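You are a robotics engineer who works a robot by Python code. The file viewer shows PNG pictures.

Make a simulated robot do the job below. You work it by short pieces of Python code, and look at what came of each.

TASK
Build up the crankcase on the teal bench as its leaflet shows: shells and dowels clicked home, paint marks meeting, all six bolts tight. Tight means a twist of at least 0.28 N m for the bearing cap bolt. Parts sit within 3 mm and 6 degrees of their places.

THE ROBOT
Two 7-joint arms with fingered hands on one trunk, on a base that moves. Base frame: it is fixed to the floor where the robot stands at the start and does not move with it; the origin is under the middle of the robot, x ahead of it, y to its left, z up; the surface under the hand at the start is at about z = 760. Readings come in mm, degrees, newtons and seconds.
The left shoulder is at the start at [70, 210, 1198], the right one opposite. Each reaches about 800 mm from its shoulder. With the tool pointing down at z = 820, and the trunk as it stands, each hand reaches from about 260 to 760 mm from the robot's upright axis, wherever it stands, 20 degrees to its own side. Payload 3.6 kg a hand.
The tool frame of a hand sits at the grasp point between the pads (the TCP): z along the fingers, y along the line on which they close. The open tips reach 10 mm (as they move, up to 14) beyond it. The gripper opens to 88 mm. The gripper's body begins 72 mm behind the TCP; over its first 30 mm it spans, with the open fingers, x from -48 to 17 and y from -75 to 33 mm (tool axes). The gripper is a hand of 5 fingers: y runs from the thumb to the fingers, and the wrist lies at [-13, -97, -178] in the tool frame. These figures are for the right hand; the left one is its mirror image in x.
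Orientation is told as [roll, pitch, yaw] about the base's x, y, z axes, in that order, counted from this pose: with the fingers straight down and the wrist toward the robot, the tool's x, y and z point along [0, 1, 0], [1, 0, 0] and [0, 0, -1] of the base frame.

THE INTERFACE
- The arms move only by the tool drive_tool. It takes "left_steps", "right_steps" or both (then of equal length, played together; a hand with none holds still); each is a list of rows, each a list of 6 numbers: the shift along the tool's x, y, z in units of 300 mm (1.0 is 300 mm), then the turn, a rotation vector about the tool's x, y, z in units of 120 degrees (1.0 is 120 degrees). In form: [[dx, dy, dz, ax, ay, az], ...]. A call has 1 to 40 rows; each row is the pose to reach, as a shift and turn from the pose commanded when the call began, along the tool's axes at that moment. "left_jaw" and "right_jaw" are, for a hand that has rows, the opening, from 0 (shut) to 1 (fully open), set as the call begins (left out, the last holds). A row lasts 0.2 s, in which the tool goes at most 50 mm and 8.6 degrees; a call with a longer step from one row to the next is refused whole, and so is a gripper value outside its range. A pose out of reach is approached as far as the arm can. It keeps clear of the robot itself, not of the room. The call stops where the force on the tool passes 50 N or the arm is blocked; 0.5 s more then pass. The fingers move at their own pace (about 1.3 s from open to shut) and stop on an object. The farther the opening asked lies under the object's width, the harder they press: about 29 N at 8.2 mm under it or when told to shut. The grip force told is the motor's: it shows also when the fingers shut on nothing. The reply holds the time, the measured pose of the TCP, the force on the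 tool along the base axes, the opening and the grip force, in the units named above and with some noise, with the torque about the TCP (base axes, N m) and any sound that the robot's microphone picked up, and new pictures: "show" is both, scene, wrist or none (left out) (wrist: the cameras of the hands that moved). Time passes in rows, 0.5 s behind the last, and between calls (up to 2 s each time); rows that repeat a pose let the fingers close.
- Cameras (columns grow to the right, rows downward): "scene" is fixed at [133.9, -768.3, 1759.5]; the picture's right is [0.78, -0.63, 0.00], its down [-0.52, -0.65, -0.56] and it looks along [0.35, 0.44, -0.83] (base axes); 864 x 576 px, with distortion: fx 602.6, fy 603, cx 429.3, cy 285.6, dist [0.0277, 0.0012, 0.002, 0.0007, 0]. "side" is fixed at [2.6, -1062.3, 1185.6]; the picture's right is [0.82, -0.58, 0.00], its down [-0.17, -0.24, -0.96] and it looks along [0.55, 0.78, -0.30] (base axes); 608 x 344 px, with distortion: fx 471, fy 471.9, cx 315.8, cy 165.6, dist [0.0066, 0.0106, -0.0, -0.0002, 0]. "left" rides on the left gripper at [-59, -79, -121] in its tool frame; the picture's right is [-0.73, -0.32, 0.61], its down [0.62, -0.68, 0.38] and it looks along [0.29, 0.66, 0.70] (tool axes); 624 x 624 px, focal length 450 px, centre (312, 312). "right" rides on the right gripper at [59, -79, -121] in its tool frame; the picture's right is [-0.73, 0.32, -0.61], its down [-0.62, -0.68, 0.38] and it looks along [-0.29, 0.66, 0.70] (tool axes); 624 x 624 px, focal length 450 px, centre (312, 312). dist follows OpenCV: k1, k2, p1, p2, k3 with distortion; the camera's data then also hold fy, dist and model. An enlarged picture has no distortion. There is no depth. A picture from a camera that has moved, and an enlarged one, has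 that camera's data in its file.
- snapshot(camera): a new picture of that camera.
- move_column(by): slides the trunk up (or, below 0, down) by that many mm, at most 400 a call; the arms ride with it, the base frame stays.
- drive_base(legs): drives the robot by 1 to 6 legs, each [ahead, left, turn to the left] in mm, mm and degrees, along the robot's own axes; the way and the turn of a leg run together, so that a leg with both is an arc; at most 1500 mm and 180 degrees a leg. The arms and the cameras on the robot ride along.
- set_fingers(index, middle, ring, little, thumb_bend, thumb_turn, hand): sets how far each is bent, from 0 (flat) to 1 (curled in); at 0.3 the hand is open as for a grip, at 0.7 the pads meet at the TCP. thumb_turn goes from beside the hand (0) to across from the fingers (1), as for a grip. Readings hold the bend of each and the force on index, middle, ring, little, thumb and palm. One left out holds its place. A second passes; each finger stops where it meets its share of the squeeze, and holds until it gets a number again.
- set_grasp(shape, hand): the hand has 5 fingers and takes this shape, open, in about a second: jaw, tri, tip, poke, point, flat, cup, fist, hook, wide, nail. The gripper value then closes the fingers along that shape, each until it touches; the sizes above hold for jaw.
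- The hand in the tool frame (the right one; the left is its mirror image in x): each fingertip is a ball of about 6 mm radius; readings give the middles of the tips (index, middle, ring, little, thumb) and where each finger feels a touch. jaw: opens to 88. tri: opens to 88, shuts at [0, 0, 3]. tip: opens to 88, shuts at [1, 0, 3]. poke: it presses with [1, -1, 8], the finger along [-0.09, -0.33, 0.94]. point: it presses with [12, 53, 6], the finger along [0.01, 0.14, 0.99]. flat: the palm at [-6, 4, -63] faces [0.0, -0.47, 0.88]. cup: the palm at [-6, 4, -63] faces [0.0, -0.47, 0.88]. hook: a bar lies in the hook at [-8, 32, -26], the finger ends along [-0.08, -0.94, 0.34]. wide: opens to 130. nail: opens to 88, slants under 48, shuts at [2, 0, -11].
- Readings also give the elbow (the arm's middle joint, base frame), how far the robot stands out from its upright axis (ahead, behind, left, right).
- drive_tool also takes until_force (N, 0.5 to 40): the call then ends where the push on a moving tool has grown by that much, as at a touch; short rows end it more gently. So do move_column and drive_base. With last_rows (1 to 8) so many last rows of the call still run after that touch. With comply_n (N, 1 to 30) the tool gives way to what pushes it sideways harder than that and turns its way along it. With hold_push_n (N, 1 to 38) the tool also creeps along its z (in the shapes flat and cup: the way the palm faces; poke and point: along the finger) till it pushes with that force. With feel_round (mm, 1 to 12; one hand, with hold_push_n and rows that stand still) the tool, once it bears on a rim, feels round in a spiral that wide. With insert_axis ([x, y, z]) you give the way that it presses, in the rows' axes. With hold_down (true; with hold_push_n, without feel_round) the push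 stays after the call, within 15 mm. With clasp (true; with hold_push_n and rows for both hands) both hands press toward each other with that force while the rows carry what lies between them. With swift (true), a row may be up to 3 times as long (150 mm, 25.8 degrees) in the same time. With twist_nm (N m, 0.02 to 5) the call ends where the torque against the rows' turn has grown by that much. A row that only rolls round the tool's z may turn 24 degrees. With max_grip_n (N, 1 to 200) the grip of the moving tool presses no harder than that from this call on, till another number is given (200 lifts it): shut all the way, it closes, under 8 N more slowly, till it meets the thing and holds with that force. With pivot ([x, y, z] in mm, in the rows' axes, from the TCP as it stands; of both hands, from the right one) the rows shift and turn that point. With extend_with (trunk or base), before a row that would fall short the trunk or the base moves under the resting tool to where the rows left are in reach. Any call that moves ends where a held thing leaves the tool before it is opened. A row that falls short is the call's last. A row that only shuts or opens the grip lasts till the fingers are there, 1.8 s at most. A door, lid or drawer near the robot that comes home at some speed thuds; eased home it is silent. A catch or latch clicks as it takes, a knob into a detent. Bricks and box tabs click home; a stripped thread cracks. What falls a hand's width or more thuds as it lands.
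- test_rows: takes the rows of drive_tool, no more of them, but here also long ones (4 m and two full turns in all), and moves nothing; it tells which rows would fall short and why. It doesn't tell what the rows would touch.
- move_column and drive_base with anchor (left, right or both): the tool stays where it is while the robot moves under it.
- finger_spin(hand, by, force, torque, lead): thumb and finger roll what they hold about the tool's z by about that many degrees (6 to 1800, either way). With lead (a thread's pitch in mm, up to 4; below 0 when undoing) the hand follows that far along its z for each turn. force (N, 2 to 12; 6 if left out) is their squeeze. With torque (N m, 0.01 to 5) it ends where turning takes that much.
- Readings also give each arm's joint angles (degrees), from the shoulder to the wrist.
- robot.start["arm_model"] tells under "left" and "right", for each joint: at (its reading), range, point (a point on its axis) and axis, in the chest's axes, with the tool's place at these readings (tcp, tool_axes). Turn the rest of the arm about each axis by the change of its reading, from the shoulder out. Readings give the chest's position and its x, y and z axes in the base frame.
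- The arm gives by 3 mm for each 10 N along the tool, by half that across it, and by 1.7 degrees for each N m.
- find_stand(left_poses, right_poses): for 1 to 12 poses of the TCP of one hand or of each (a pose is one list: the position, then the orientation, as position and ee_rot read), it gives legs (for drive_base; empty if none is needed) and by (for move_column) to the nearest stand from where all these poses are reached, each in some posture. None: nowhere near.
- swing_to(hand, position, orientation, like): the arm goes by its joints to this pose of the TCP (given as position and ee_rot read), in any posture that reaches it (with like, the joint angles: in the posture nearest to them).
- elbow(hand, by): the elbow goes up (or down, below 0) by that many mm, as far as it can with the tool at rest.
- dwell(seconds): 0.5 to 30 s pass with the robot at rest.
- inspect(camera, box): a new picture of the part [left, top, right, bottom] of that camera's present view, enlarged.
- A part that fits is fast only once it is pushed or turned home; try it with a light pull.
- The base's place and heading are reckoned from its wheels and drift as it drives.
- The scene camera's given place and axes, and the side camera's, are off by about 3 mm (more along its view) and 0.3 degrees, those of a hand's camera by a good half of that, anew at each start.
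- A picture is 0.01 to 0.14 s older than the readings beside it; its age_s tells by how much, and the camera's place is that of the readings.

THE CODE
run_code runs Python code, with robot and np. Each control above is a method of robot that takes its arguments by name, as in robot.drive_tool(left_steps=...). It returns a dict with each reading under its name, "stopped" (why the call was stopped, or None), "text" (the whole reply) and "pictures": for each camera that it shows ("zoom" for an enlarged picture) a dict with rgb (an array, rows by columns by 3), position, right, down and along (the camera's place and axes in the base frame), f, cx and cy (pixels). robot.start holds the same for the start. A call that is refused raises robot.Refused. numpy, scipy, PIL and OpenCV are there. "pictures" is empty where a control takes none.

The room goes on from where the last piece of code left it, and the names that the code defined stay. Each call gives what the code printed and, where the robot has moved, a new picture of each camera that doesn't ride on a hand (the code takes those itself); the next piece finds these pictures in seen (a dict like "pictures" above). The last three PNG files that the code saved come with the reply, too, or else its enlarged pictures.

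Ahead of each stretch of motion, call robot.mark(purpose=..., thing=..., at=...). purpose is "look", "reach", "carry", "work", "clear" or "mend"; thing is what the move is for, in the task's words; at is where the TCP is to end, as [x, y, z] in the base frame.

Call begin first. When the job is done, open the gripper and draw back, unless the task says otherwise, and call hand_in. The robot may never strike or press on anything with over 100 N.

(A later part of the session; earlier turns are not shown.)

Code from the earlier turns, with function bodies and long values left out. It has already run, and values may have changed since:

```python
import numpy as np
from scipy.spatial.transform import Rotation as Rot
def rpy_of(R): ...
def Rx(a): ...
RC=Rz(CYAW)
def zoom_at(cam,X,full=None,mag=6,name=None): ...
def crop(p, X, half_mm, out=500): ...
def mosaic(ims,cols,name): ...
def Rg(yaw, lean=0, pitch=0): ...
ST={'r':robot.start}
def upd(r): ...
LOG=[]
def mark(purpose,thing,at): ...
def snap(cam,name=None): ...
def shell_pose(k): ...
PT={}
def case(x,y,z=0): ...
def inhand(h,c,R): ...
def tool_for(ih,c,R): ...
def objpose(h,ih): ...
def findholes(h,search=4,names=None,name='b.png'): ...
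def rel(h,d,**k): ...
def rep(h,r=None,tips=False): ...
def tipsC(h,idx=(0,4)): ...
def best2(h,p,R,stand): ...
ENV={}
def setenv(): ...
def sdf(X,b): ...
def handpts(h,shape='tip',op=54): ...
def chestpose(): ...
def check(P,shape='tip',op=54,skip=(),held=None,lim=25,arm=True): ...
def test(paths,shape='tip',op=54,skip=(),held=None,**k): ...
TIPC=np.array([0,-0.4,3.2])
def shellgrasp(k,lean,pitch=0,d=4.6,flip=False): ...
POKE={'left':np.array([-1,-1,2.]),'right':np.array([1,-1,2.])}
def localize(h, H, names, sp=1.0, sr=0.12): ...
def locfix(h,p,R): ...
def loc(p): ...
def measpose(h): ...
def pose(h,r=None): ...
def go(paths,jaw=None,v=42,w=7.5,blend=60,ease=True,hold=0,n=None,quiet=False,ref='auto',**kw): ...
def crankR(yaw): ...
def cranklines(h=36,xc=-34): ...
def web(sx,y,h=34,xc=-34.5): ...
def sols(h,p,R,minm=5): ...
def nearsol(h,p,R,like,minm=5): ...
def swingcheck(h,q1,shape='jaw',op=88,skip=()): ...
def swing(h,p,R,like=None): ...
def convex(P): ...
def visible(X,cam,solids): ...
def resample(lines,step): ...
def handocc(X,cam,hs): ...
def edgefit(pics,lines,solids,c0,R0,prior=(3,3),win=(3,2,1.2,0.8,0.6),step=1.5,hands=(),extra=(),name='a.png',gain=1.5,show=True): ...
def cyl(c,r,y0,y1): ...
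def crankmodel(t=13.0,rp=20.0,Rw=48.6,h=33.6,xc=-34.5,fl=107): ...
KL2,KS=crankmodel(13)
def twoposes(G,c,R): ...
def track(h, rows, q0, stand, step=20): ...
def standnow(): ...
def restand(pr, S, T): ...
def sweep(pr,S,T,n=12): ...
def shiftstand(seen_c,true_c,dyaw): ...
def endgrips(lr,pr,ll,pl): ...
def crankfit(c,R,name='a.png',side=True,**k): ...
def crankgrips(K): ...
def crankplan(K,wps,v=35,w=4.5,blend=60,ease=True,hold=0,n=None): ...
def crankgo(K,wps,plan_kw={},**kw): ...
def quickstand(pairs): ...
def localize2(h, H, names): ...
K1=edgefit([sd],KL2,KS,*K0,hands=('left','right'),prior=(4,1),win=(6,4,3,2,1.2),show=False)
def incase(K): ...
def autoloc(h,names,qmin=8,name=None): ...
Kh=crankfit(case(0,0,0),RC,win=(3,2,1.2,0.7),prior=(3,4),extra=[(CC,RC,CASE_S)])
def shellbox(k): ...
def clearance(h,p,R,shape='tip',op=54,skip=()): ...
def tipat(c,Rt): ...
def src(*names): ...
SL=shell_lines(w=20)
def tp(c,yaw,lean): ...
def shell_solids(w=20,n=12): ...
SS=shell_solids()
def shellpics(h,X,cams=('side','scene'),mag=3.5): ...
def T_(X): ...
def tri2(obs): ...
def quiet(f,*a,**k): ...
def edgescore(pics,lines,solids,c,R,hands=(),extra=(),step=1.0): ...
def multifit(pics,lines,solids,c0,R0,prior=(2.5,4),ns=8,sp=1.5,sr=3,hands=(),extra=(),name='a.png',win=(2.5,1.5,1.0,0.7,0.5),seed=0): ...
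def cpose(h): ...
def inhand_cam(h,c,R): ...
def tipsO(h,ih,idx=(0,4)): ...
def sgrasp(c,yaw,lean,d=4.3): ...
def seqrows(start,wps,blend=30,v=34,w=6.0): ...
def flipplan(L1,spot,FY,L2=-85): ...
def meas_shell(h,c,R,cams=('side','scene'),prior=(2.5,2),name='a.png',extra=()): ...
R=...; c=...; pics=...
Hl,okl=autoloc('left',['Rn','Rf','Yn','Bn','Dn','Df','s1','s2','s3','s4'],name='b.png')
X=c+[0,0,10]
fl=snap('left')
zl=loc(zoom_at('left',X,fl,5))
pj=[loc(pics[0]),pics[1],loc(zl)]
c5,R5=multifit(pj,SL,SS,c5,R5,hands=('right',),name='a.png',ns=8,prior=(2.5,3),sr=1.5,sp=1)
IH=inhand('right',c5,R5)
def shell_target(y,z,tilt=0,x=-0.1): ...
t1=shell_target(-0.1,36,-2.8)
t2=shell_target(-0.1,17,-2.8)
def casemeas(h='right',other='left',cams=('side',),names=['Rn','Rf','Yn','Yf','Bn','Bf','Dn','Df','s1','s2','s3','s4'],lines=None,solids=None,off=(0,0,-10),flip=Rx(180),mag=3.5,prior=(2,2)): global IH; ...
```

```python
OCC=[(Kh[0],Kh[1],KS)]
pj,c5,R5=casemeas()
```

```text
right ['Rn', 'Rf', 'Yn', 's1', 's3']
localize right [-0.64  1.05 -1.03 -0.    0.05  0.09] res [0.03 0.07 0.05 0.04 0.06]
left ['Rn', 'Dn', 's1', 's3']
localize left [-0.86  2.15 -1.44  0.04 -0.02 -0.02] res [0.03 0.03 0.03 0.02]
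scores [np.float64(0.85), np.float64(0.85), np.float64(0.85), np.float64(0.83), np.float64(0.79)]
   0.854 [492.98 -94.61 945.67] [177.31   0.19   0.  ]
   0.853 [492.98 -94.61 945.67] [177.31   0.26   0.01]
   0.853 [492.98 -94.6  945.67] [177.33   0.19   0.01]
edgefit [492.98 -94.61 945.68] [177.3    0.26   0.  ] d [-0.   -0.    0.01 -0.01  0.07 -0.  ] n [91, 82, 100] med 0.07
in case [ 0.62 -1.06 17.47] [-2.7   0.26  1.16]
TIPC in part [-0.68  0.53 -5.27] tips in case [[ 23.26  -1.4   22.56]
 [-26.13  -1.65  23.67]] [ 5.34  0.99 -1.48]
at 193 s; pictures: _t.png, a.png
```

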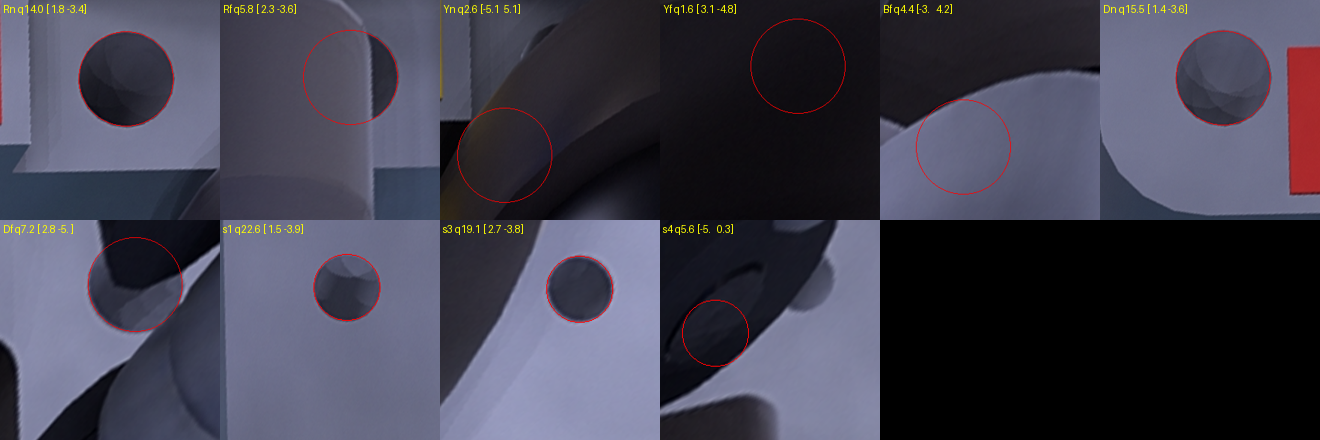

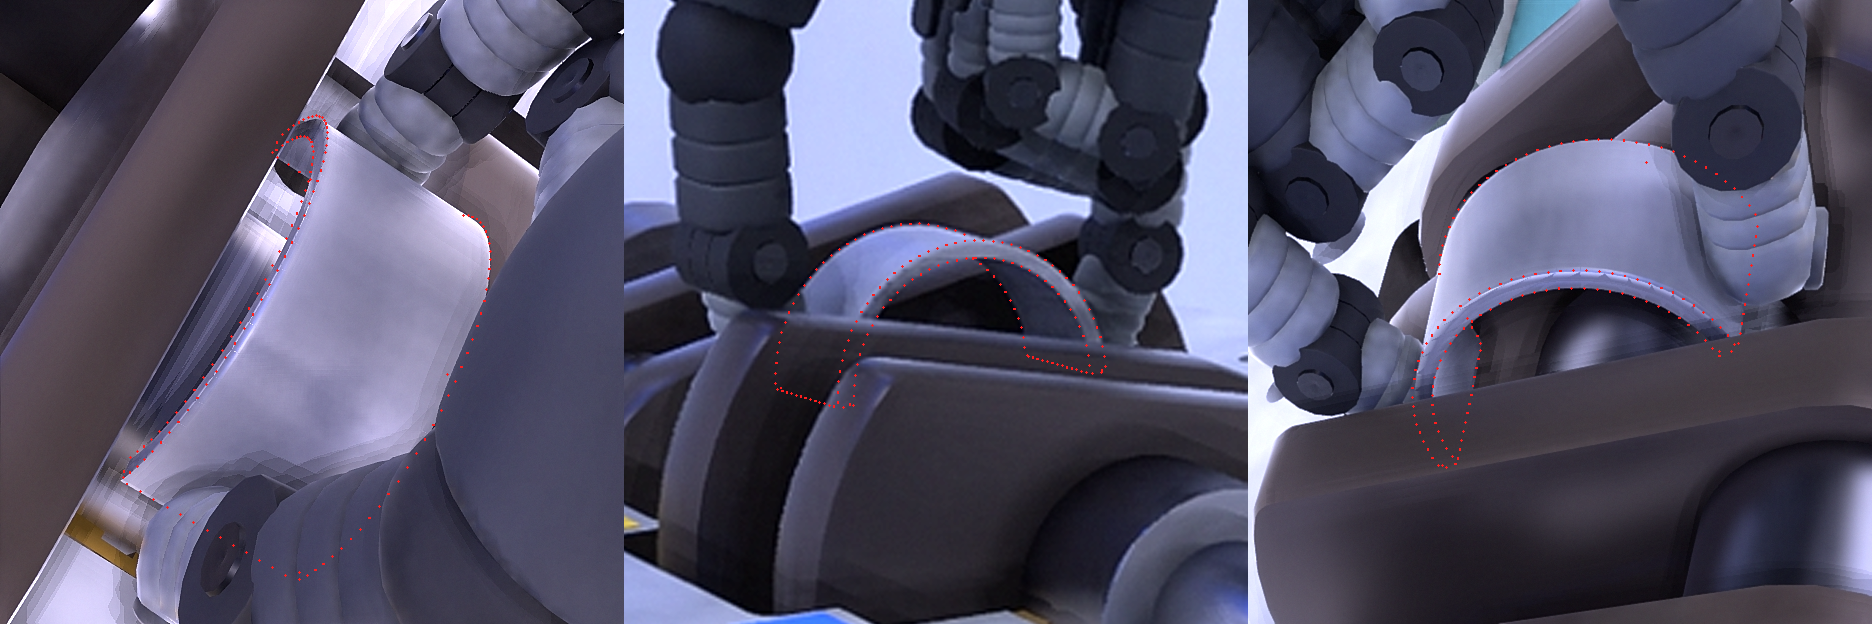

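```python
t1=shell_target(-0.1,13,-2.7); t2=shell_target(-0.1,3.3,-2.7)
r=go({'right':[t1,t2]},blend=2,v=4.5,w=2.5,until_force=2.5)
pj,c5,R5=casemeas()
```

```text
t=195.5 right p=[492.7  -95.83 941.29] rpy=[ 5.28  0.64 -2.56] F=[-0.7  0.3 -0.1] T=[-0.02 -0.03  0.01] w=36.5 g=4.8 ff=[4.7, 0.0, 0.0, 0.0, 4.6, 0.0] q=[98.3, 19.4, -115.1, 113.2, 48.6, -68.7, 110.1] cz=1205.7
   err [ 0.68 -1.6   1.31] 0.14 meas-cmd [-0.38 -0.19  0.34] 0.23 rows 6
right ['Rn', 'Rf', 's1', 's3']
localize right [-1.27  1.48 -0.96  0.    0.01  0.07] res [0.03 0.08 0.02 0.03]
left ['Rn', 'Dn', 's1', 's3']
localize left [-0.96  2.17 -1.47  0.04 -0.02 -0.02] res [0.01 0.01 0.02 0.01]
scores [np.float64(0.84), np.float64(0.84), np.float64(0.84), np.float64(0.84), np.float64(0.73)]
   0.841 [491.47 -94.23 931.59] [177.47   0.01  -1.41]
   0.837 [491.47 -94.22 931.59] [177.5   -0.5   -1.38]
   0.837 [491.45 -94.23 931.59] [177.47  -0.5   -1.37]
edgefit [491.46 -94.22 931.6 ] [177.51   0.12  -1.47] d [-0.01  0.01  0.    0.04  0.11 -0.05] n [52, 5, 29] med 0.03
in case [-0.91 -0.7   3.38] [-2.49  0.12 -0.31]
TIPC in part [-0.52  0.63 -5.41] tips in case [[ 21.87  -1.56   8.78]
 [-27.82  -0.47   9.18]] [ 5.21  0.59 -2.51]
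at 196 s; pictures: scene, side, _t.png, a.png
```

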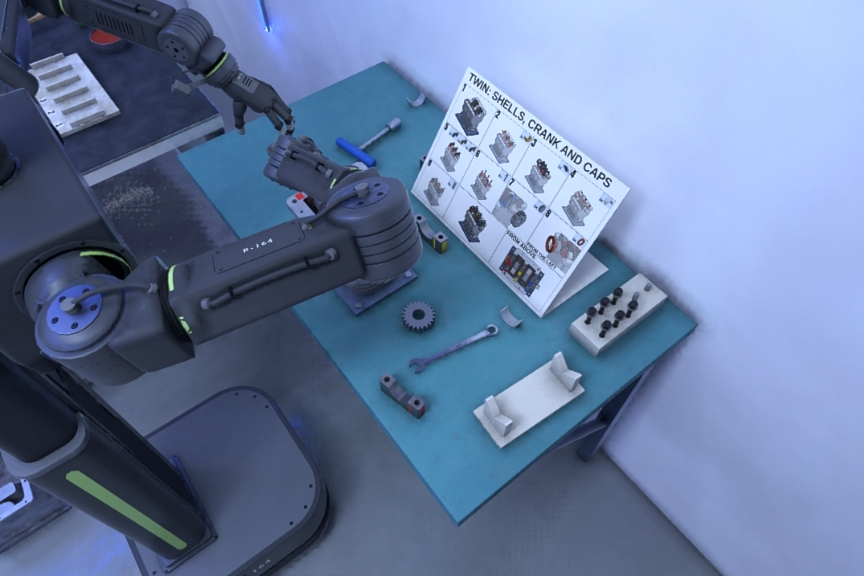

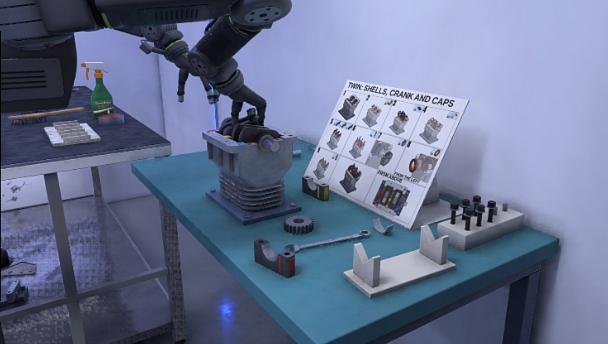

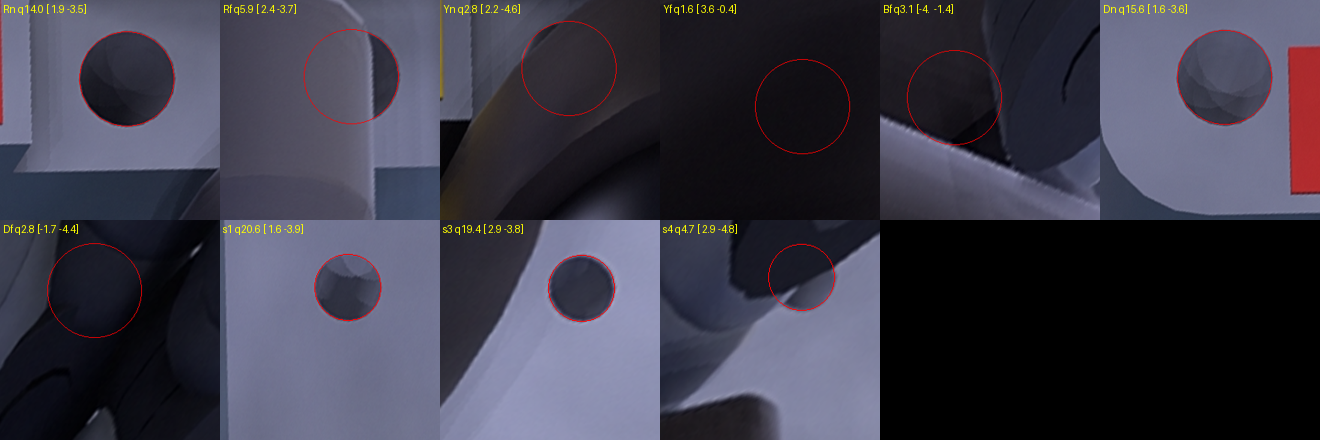

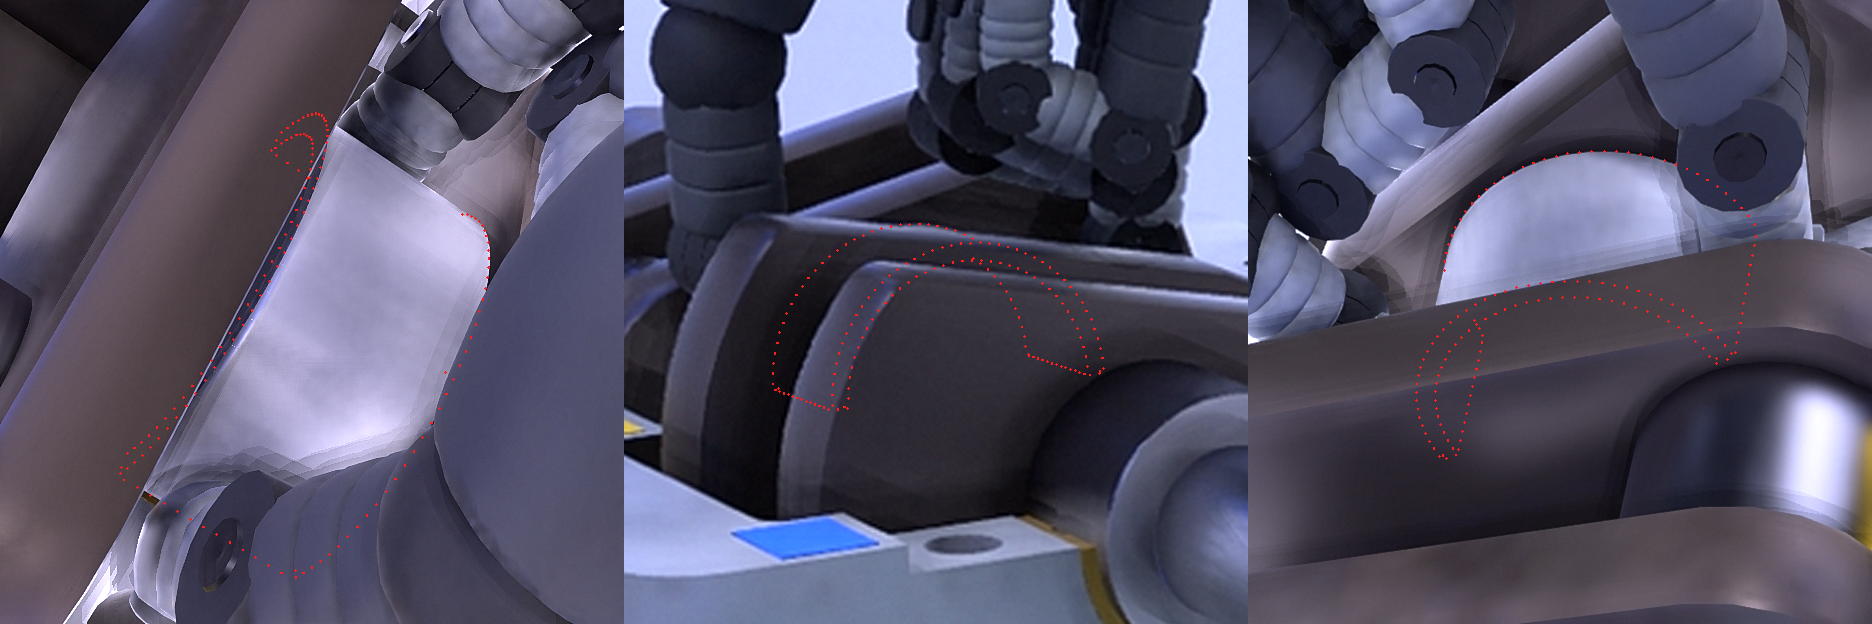

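```python
p,Rt=pose('right')
r=go({'right':[(p+RC@[0.6,0.6,0],Rt)]},jaw={'right':49/88},n=1,hold=3)
rep('right',tips=True)
p,Rt=pose('right')
mark('work','first upper (silver) shell',case(0,0,24))
pk=(case(0,0,47)-Rg(-1.2,2)@POKE['right'],Rg(-1.2,2))
go({'right':[(p+[0,0,26],Rt),pk]},blend=8,v=16)
c,R=case(-0.1,0,0.4),RC@Rx(180)
IH=inhand('right',c,R)
pj,c5,R5=casemeas()
```

```text
t=197.3 right p=[492.83 -95.65 941.39] rpy=[ 5.27  0.64 -2.55] F=[-0.3  0.7 -0.5] T=[ 0.02 -0.04 -0.03] w=50.4 g=0.0 ff=[0.1, 0.0, 0.0, 0.0, 0.1, 0.1] q=[98.3, 19.4, -115.1, 113.2, 48.6, -68.7, 110.1] cz=1205.7
   err [ 0.87 -1.33  1.19] 0.09 meas-cmd [-0.9  -0.69  0.36] 0.17 rows 4
t=197.3 right p=[492.83 -95.65 941.39] rpy=[ 5.27  0.64 -2.55] F=[-0.3  0.7 -0.5] T=[ 0.02 -0.04 -0.03] w=50.4 g=0.0 ff=[0.1, 0.0, 0.0, 0.0, 0.1, 0.1] q=[98.3, 19.4, -115.1, 113.2, 48.6, -68.7, 110.1] cz=1205.7
  tips [[0.0, 30.5, 3.6], [-6.9, -3.2, -39.9], [-21.2, -6.2, -45.5], [-30.3, -7.2, -51.6], [-0.2, -30.9, 3.1]] bend [0.48, 0.93, 0.95, 0.96, 0.46, 1.0]
t=198.9 right p=[493.77 -94.1  977.27] rpy=[ 2.1  -0.08 -1.33] F=[-0.3  1.4 -0.7] T=[-0.01  0.04  0.  ] w=50.4 g=0.1 ff=[0.0, 0.1, 0.0, 0.0, 0.1, 0.0] q=[105.5, 17.4, -115.0, 113.6, 56.0, -69.7, 107.1] cz=1202.5
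   err [0.41 0.53 0.1 ] 0.18 meas-cmd [-0.05  0.31  0.36] 0.17 rows 5
right ['Rf', 'Yn', 'Yf', 's3']
localize right [-1.72  1.87 -0.47 -0.01  0.03  0.03] res [0.07 0.02 0.05 0.04]
left ['Rn', 'Dn', 's1', 's3', 's4']
localize left [-0.95  2.08 -1.47  0.07 -0.02  0.02] res [0.02 0.03 0.05 0.04 0.05]
scores [np.float64(0.89), np.float64(0.89), np.float64(0.87), np.float64(0.78), np.float64(0.73)]
   0.894 [492.21 -94.09 927.91] [-179.77    1.     -0.83]
   0.892 [492.21 -94.1  927.9 ] [-179.8     0.89   -0.84]
   0.872 [491.92 -94.1  928.13] [177.72   2.82  -2.44]
edgefit [492.21 -94.11 927.89] [-179.79    1.15   -0.8 ] d [ 0.   -0.02 -0.02 -0.02  0.15  0.02] n [54, 0, 36] med 0.03
in case [-0.16 -0.57 -0.33] [0.21 1.15 0.36]
TIPC in part [ -0.83  -1.99 -45.76] tips in case [[ 30.82   1.13  45.1 ]
 [-30.59   1.19  45.5 ]] [ 2.04 -0.09 -1.42]
at 199 s; pictures: scene, side, _t.png, a.png
```

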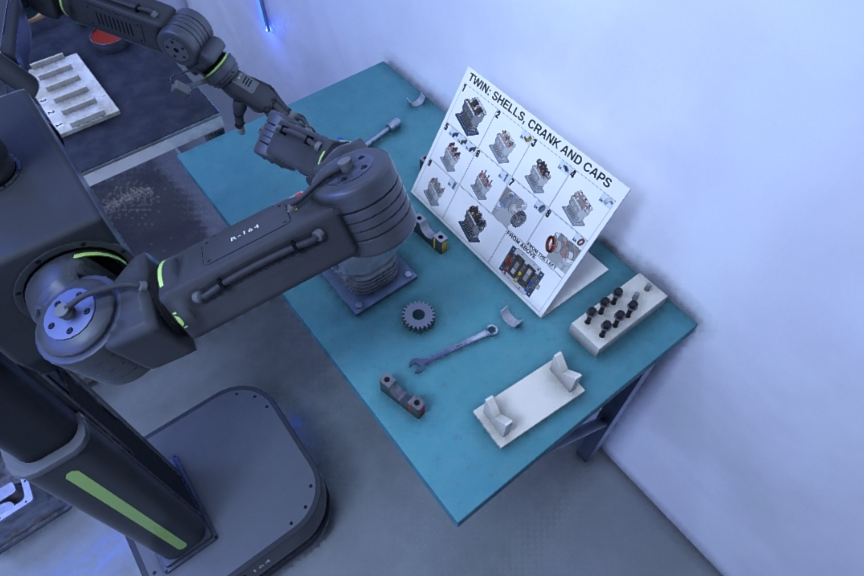

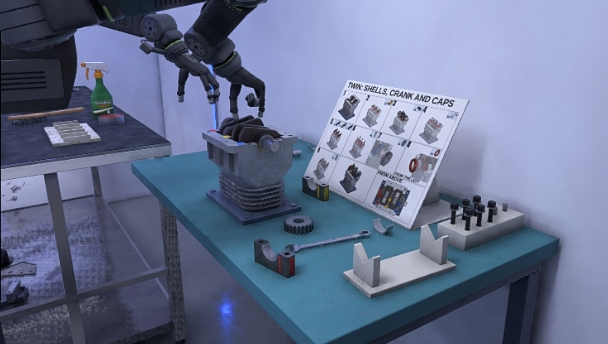

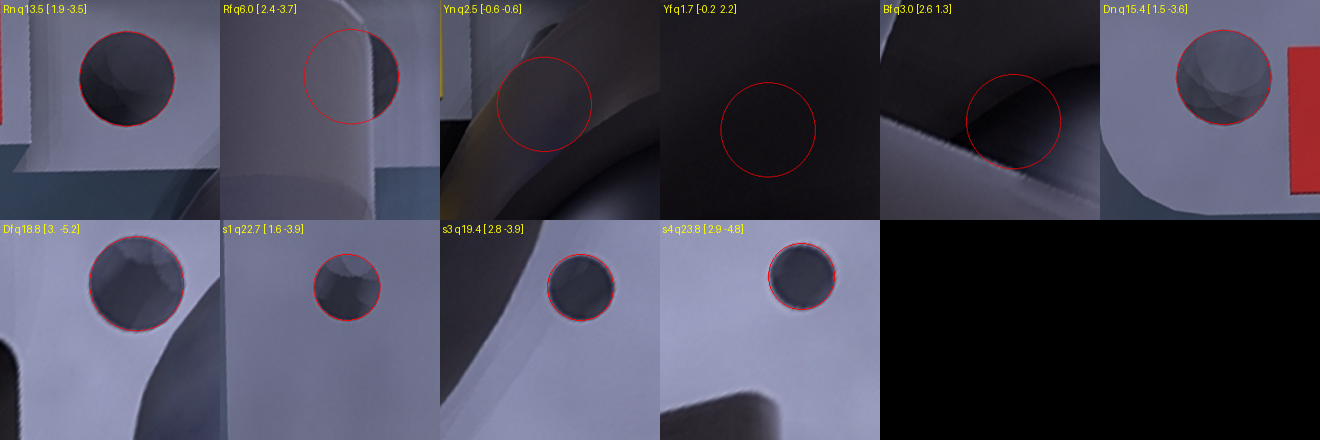

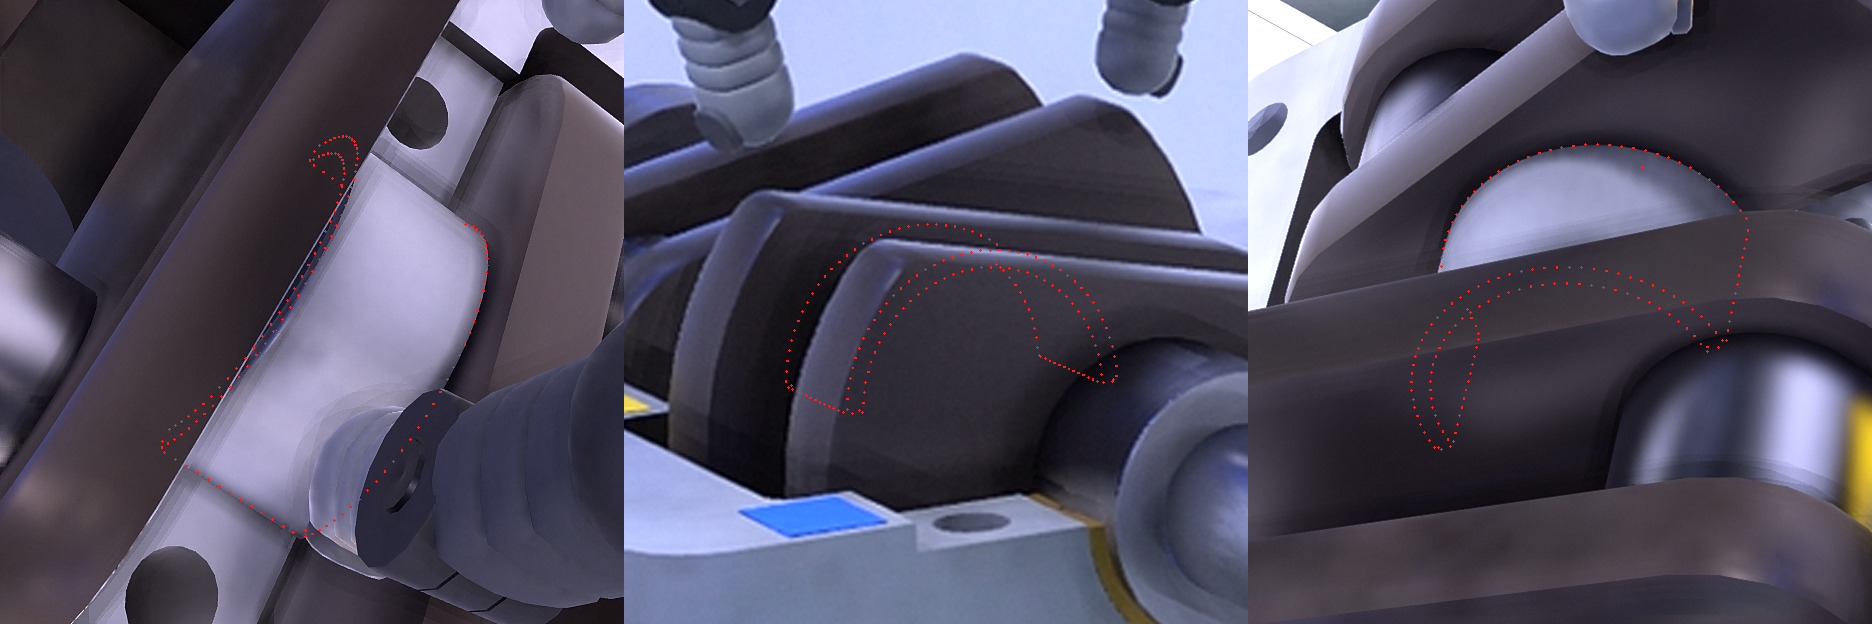

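```python
for i,t in enumerate(LOG):
    if 'heard' in t: print(i,[l for l in t.split('\n') if 'heard' in l or 'stopped' in l or '_force' in l])
p_true=pose('right')
upd(robot.set_grasp(shape='poke',hand='right')); rep('right',tips=True)
off=p_true[0]-pose('right')[0]; print(off)
Rp=Rg(-1.2,2)
def pokeat(X,h='right',Rp=Rp): return (np.array(X)-Rp@POKE[h]-off,Rp)
r=go({'right':[pokeat(case(0,-0.3,32))]},v=10)
rep('right',tips=True); print(tipsC('right',(0,1,2,3,4))+off@RC)
l=snap('left'); a=zoom_at('left',case(0,0,25),l,4); b=zoom_at('right',case(0,0,25),None,3); s_=crop(zoom_at('side',case(0,0,25)),case(0,0,25),50,624)
mosaic([np.clip(x['rgb']*1.4,0,255).astype(np.uint8) for x in(b,s_,a)],3,'a.png')
```

```text
16 ['left_force: [0.3, -0.6, -0.5]', 'left_finger_force: 0.0', 'right_force: [0.9, -0.3, -0.2]', 'right_finger_force: 0.1', 'heard: snap']
25 ['left_force: [-1.5, -0.3, 1.6]', 'left_finger_force: 0.1', 'right_force: [0.4, 0.0, 0.1]', 'right_finger_force: 0.0', 'heard: snap', "stopped in row 6 (left hand): the force on the tool changed by as much as was asked; the commanded pose now lies on the row's line, as far along as the tool got"]
33 ['left_force: [-1.8, 0.2, 2.9]', 'left_finger_force: 0.0', 'right_force: [0.2, -0.5, -0.3]', 'right_finger_force: 0.1', 'heard: snap', "stopped in row 7 (left hand): the force on the tool changed by as much as was asked; the commanded pose now lies on the row's line, as far along as the tool got"]
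t=200.5 right p=[493.76 -94.19 977.34] rpy=[ 2.09 -0.08 -1.34] F=[-0.9  0.2  0.1] T=[ 0.01 -0.02  0.  ] w=0.0 g=0.0 ff=[0.1, 0.1, 0.1, 0.0, 0.0, 0.0] q=[105.5, 17.4, -115.0, 113.6, 56.1, -69.8, 107.1] cz=1202.6
  tips [[1.8, 4.9, 4.0], [-7.0, -2.6, -37.7], [-20.5, -4.6, -43.7], [-30.9, -6.4, -45.9], [9.3, 2.0, -32.1]] bend [0.67, 0.92, 0.93, 0.91, 1.0, 0.94]
[-1.04  1.78 -0.48]
t=201.6 right p=[494.1  -96.62 962.32] rpy=[ 2.07 -0.01 -1.31] F=[ 0.1 -0.1 -0.6] T=[ 0.   -0.02 -0.01] w=0.0 g=0.0 ff=[0.0, 0.1, 0.1, 0.1, 0.0, 0.0] q=[103.8, 17.5, -116.0, 113.4, 53.8, -69.3, 107.9] cz=1202.6
   err [-0.3   0.09 -0.33] 0.13 meas-cmd [-0.45  0.21 -0.12] 0.29 rows 4
t=201.6 right p=[494.1  -96.62 962.32] rpy=[ 2.07 -0.01 -1.31] F=[ 0.1 -0.1 -0.6] T=[ 0.   -0.02 -0.01] w=0.0 g=0.0 ff=[0.0, 0.1, 0.1, 0.1, 0.0, 0.0] q=[103.8, 17.5, -116.0, 113.4, 53.8, -69.3, 107.9] cz=1202.6
  tips [[1.4, 1.5, 3.2], [-7.5, -3.3, -39.4], [-21.1, -6.4, -46.4], [-30.8, -6.9, -52.2], [5.6, -1.3, -34.2]] bend [0.71, 0.93, 0.95, 0.96, 1.0, 1.0]
[[  2.2    0.22  30.48]
 [ -2.63 -10.19  72.73]
 [ -5.77 -24.03  79.24]
 [ -6.3  -33.93  84.68]
 [ -0.6    3.08  68.01]]
at 202 s; pictures: scene, side, a.png
```

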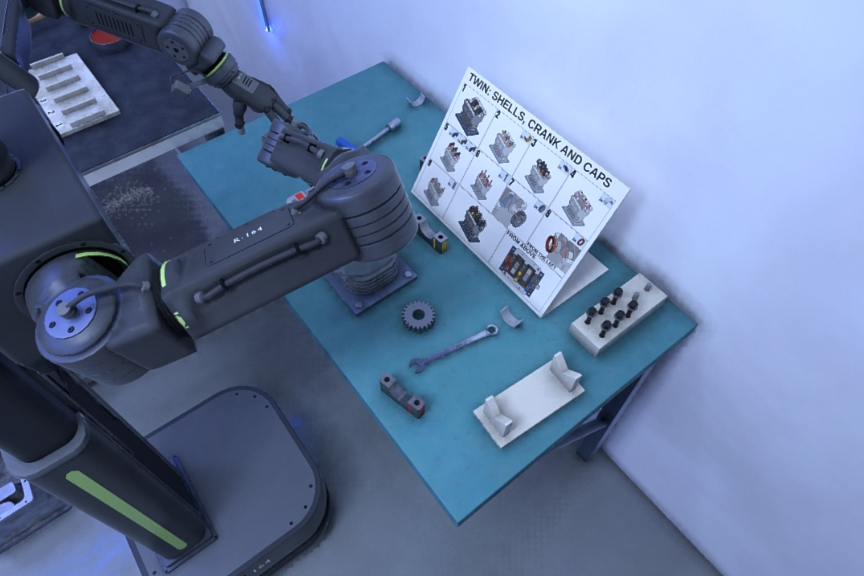

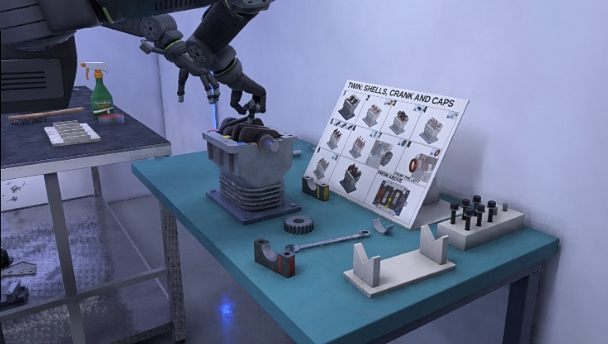

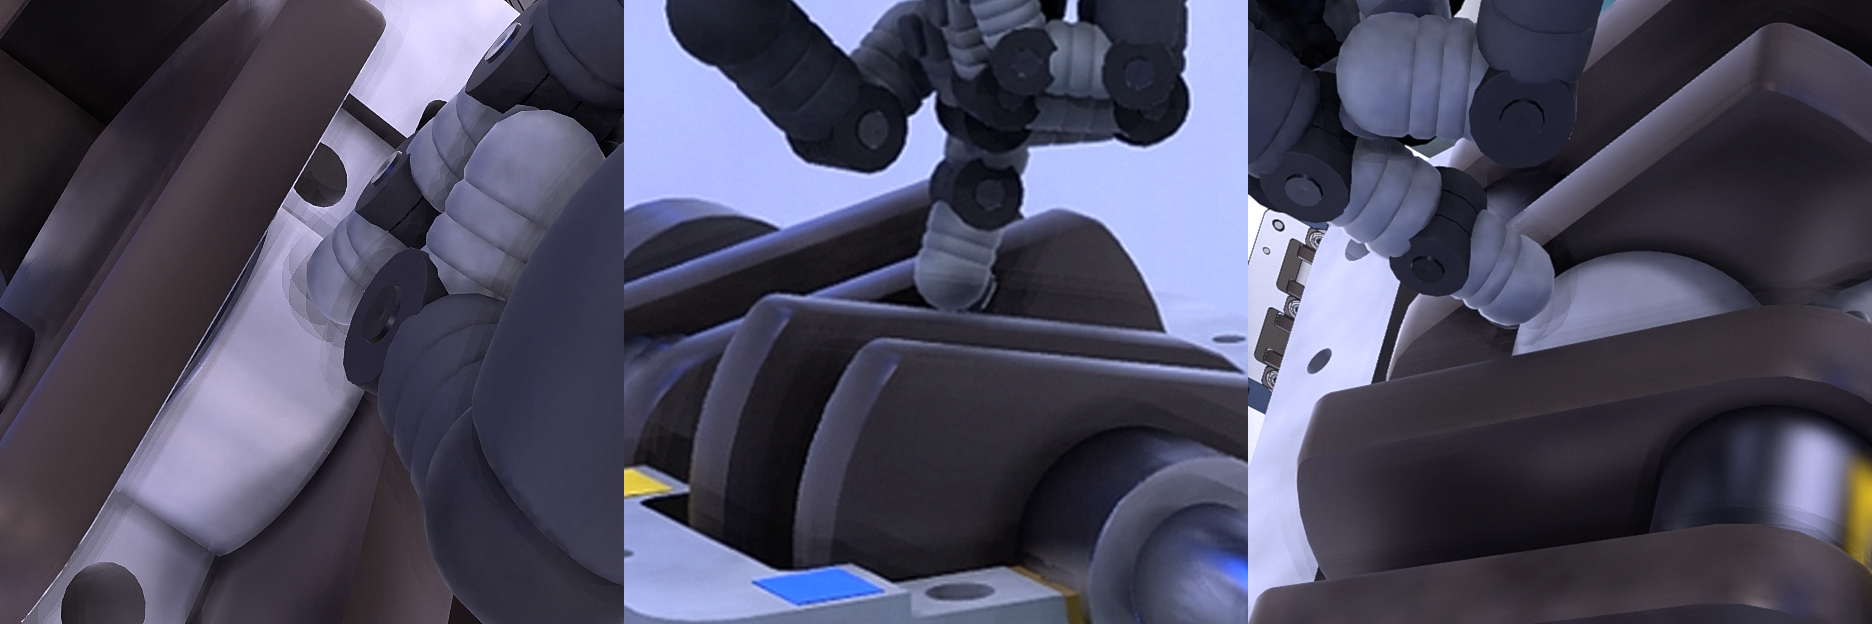

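```python
r=rel('right',[-1.2,0,-11],n=7,ease=False,until_force=12)
rep('right',tips=True)
```

```text
t=203.8 right p=[495.54 -97.34 958.67] rpy=[ 2.13 -0.03 -1.42] F=[ 0.5 -0.5  2.9] T=[-0.01  0.04 -0.01] w=0.0 g=0.1 ff=[1.8, 0.0, 0.1, 0.0, 0.0, 0.1] q=[103.0, 17.6, -116.1, 113.0, 53.0, -69.3, 107.9] cz=1202.4
   >> stopped in row 7 (right hand): the force on the tool changed by as much as was asked; the commanded pose now lies on the row's line, as far along as the tool got
   err [ 2.64 -0.72  7.35] 0.12 meas-cmd [ 2.44 -0.57  7.29] 0.26 rows 7
t=203.8 right p=[495.54 -97.34 958.67] rpy=[ 2.13 -0.03 -1.42] F=[ 0.5 -0.5  2.9] T=[-0.01  0.04 -0.01] w=0.0 g=0.1 ff=[1.8, 0.0, 0.1, 0.0, 0.0, 0.1] q=[103.0, 17.6, -116.1, 113.0, 53.0, -69.3, 107.9] cz=1202.4
  tips [[2.2, -1.3, 2.3], [-7.5, -3.3, -39.4], [-21.1, -6.4, -46.4], [-30.8, -6.9, -52.2], [4.7, -3.3, -35.1]] bend [0.71, 0.93, 0.95, 0.96, 1.0, 1.0]
   >> stopped in row 7 (right hand): the force on the tool changed by as much as was asked; the commanded pose now lies on the row's line, as far along as the tool got
at 204 s; pictures: scene, side
```

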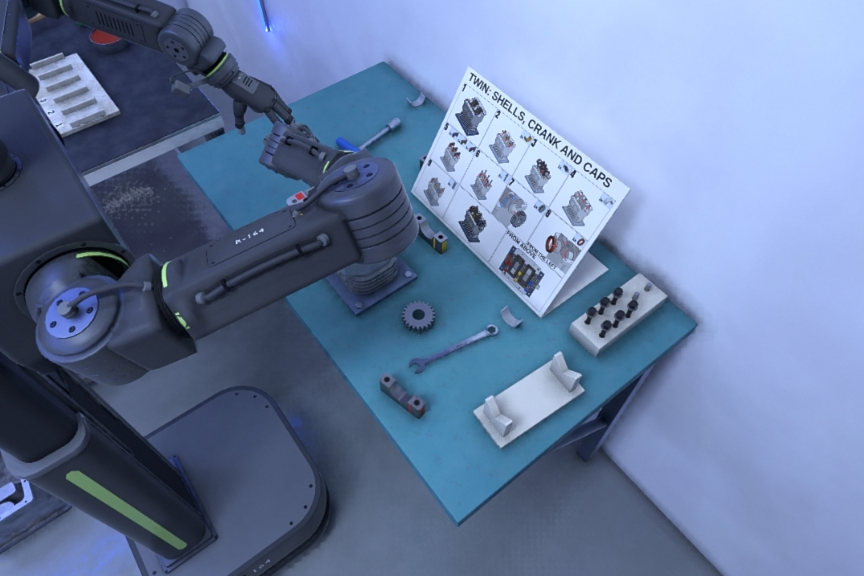

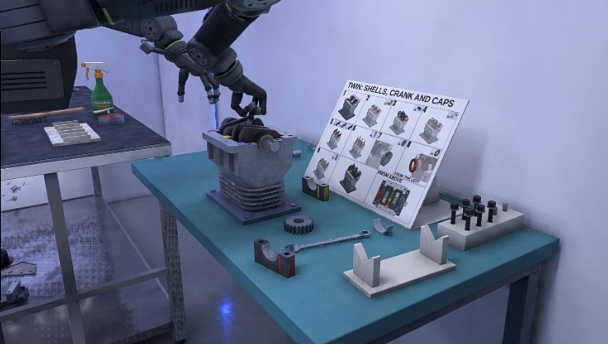

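```python
r=rel('right',[0,0,-16],n=8,ease=False,until_force=22)
rep('right',tips=True)
l=snap('left'); a=zoom_at('left',case(0,0,25),l,4); b=zoom_at('right',case(0,0,25),None,3); s_=crop(zoom_at('side',case(0,0,25)),case(0,0,25),50,624)
mosaic([np.clip(x['rgb']*1.4,0,255).astype(np.uint8) for x in(b,s_,a)],3,'a.png')
```

```text
t=205.6 right p=[496.25 -97.09 958.45] rpy=[ 2.14 -0.25 -1.44] F=[0.2 0.5 1.4] T=[ 0.02 -0.01  0.  ] w=0.0 g=0.1 ff=[2.1, 0.0, 0.0, 0.1, 0.0, 0.1] q=[102.6, 17.8, -115.7, 113.1, 52.6, -69.6, 107.7] cz=1202.2
   >> stopped in row 7 (right hand): the force on the tool changed by as much as was asked; the commanded pose now lies on the row's line, as far along as the tool got
   err [ 0.72  0.24 15.79] 0.22 meas-cmd [ 0.71  0.25 15.79] 0.22 rows 8
t=205.6 right p=[496.25 -97.09 958.45] rpy=[ 2.14 -0.25 -1.44] F=[0.2 0.5 1.4] T=[ 0.02 -0.01  0.  ] w=0.0 g=0.1 ff=[2.1, 0.0, 0.0, 0.1, 0.0, 0.1] q=[102.6, 17.8, -115.7, 113.1, 52.6, -69.6, 107.7] cz=1202.2
  tips [[2.7, 1.2, 1.8], [-7.5, -3.3, -39.4], [-21.1, -6.4, -46.4], [-30.8, -6.9, -52.2], [5.2, -2.5, -35.2]] bend [0.71, 0.93, 0.95, 0.96, 1.0, 1.0]
   >> stopped in row 7 (right hand): the force on the tool changed by as much as was asked; the commanded pose now lies on the row's line, as far along as the tool got
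at 206 s; pictures: scene, side, a.png
```

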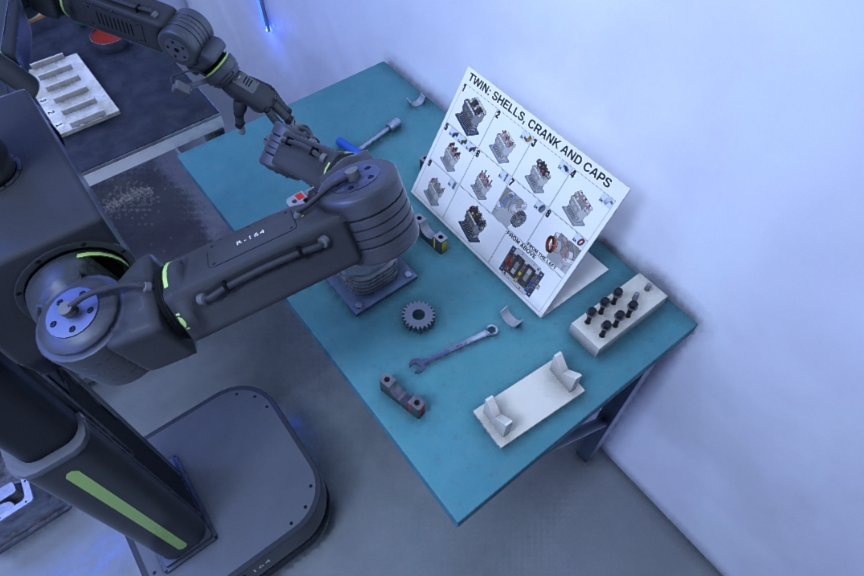

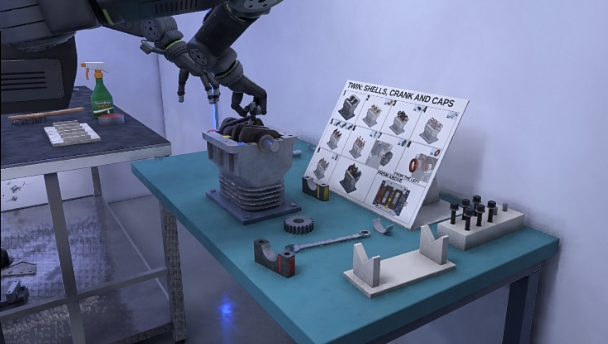

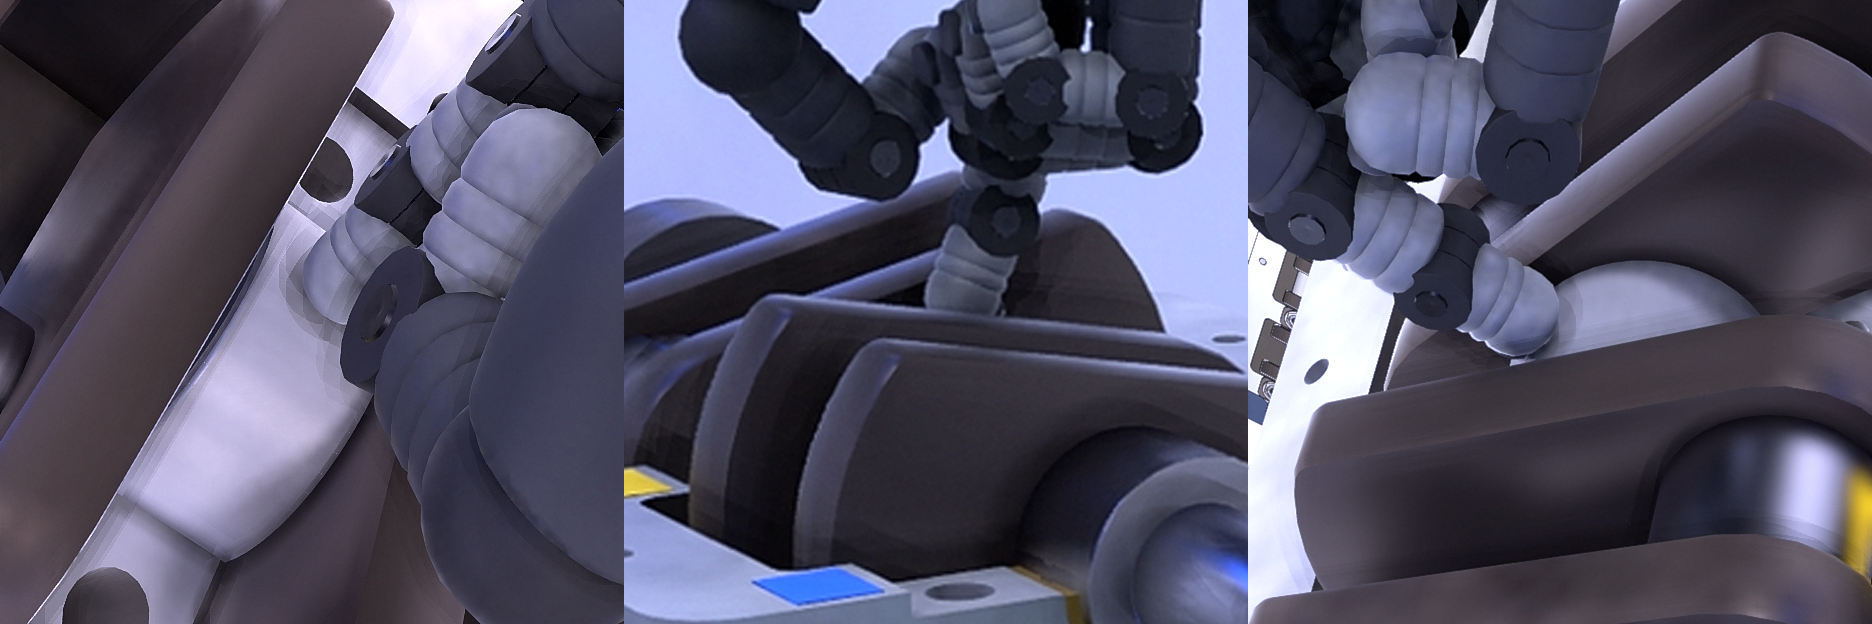

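```python
c,R=shell_pose('S2')
pics=[crop(zoom_at(cam,c+[0,0,-10]),c+[0,0,-10],45,624) for cam in('side','scene')]
c2s,R2s=multifit(pics,SL,SS,c,R,name='a.png',ns=5)
y2=Rot.from_matrix(R2s).as_euler('xyz',degrees=True)[2]
ENV.pop('S2',None)
st=standnow()+(1205,)
for L1 in(-42,-46,-50,-54):
    g=sgrasp(c2s,y2,L1); S=handpts('right','tip',61); X=g[0]+S[:,:3]@g[1].T
    print(L1,{k:round(float((sdf(X,b)-S[:,3]).min()),1) for k,b in ENV.items() if (sdf(X,b)-S[:,3]).min()<30},round(float((sdf(X,ENV['bench'])-S[:,3])[-1]),1),np.round(best2('right',*g,st)[0]),np.round(best2('right',*g,st)[1]))
for k in('stand','v1','v2','spanner'): print(k,ENV[k][0],ENV[k][2])
```

```text
scores [np.float64(0.84), np.float64(0.84), np.float64(0.84), np.float64(0.84), np.float64(0.56)]
   0.836 [ 644.17 -396.7   779.44] [-0.53 -0.25 92.88]
   0.836 [ 644.17 -396.7   779.44] [-0.52 -0.26 92.89]
   0.835 [ 644.17 -396.7   779.45] [-0.52 -0.26 92.88]
edgefit [ 644.17 -396.7   779.44] [-0.53 -0.26 92.88] d [ 0.   -0.    0.    0.01 -0.    0.  ] n [176, 181] med 0.09
-42 {'bench': 9.2, 'v1': 4.3, 'ring': 28.0} 46.0 38.0 [ 57.  38. -87.  40. -26.  42.  27.]
-46 {'bench': 9.2, 'stand': 28.2, 'v1': -0.2, 'ring': 26.9} 36.5 41.0 [ 56.  39. -86.  43. -22.  40.  20.]
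-50 {'bench': 9.2, 'stand': 18.4, 'v1': -2.7, 'ring': 25.7} 26.7 42.0 [ 52.  40. -80.  44. -22.  39.  15.]
-54 {'bench': 9.2, 'stand': 8.5, 'v1': -4.4, 'ring': 24.5} 16.7 43.0 [ 51.  41. -80.  45. -16.  37.   7.]
stand [ 553.  -540.   762.5] [95.  40.   4.5]
v1 [ 479. -533.  790.] [ 7. 28. 32.]
v2 [ 628. -547.  790.] [ 7. 28. 32.]
spanner [ 520.  -376.5  761.5] [82.   7.   3.5]
at 206 s; pictures: a.png
```

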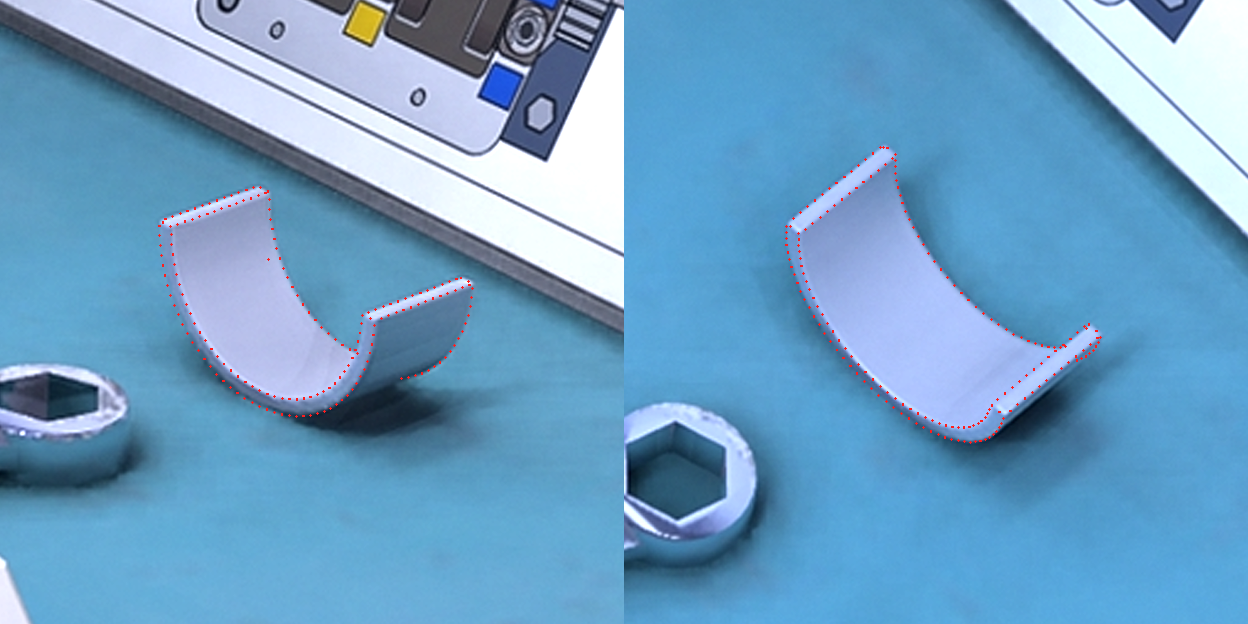

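```python
L1=-40
g1=sgrasp(c2s,y2-1.5,L1)
p,Rt=pose('right')
hov=(g1[0]+[-6,0,30],g1[1])
A=[(p+[0,0,36],Rt),(np.array([545,-215,995.]),Rg(25,-3)),(np.array([610,-350,900.]),Rg(70,-20)),hov]
P=test({'right':A},op=61,blend=[20,70,60],v=40,w=7)
v,Q=track('right',P['right'],ST['r']['right_joint angles'],st); print(v,np.round(Q[::2]).astype(int) if Q is not None else None)
cs,tc,rel_,roll,g2=flipplan(-45,(368,-258),72)
B=[(g1[0]+[-3,3,24],Rg(y2-3,-36)),(np.array([510,-320,835.]),Rg(80,3)),(rel_[0]+[10,-4,28],Rg(73,38)),(rel_[0]+[0,0,4],rel_[1])]
rows=seqrows(g1,B,blend=[15,60,14]); check({'right':rows},'tip',38)
v,Q=track('right',rows,Q[-1],st,step=25); print(v,np.round(Q[::2]).astype(int) if Q is not None else None)
```

```text
18 rows: ['every row is in reach']
right hand clearance {'crankin': (0.9, 0, (0, -37, 3)), 'v1': (24.7, 17, (62, -87, -129))} 
   arm (min,max over elbow, row) {} 
   margins [20, 22, 23, 26, 30, 33, 36, 40, 41, 45, 46, 46, 48, 49, 50, 48, 46, 44]
18.412001215266375 [[ 115   13 -126  114   59  -59  114]
 [ 108   28 -117  115   57  -60   90]
 [  93   43 -100  113   56  -59   57]
 [  84   49  -92  107   61  -52   29]
 [  54   48  -57  100   61  -59   -8]
 [  46   45  -46   91   69  -59  -37]
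 [  38   39  -32   81   72  -61  -68]
 [  35   34  -24   69   77  -61  -97]
 [  36   33  -25   56   87  -58 -122]]
right hand clearance {'bench': (4.6, 16, (-38, 0, -33)), 'v1': (18.9, 0, (62, -87, -129)), 'gear': (18.9, 16, (-35, 18, -68))} 
   arm (min,max over elbow, row) {} 
   margins [42, 43, 43, 42, 40, 38, 38, 35, 33, 32, 31, 29, 28, 28, 26, 24, 23]
19.49694139942227 [[  45   36  -49   46  110  -50 -131]
 [  52   44  -67   59  114  -47 -110]
 [  61   49  -84   69  118  -45  -94]
 [  70   50  -96   76  122  -47  -82]
 [  77   50 -109   80  131  -47  -75]
 [  75   50 -108   82  132  -51  -67]
 [  70   49 -107   83  135  -54  -62]
 [  64   48 -106   81  139  -57  -59]
 [  60   45 -105   75  142  -62  -61]]
at 206 s; pictures: scene, side
```

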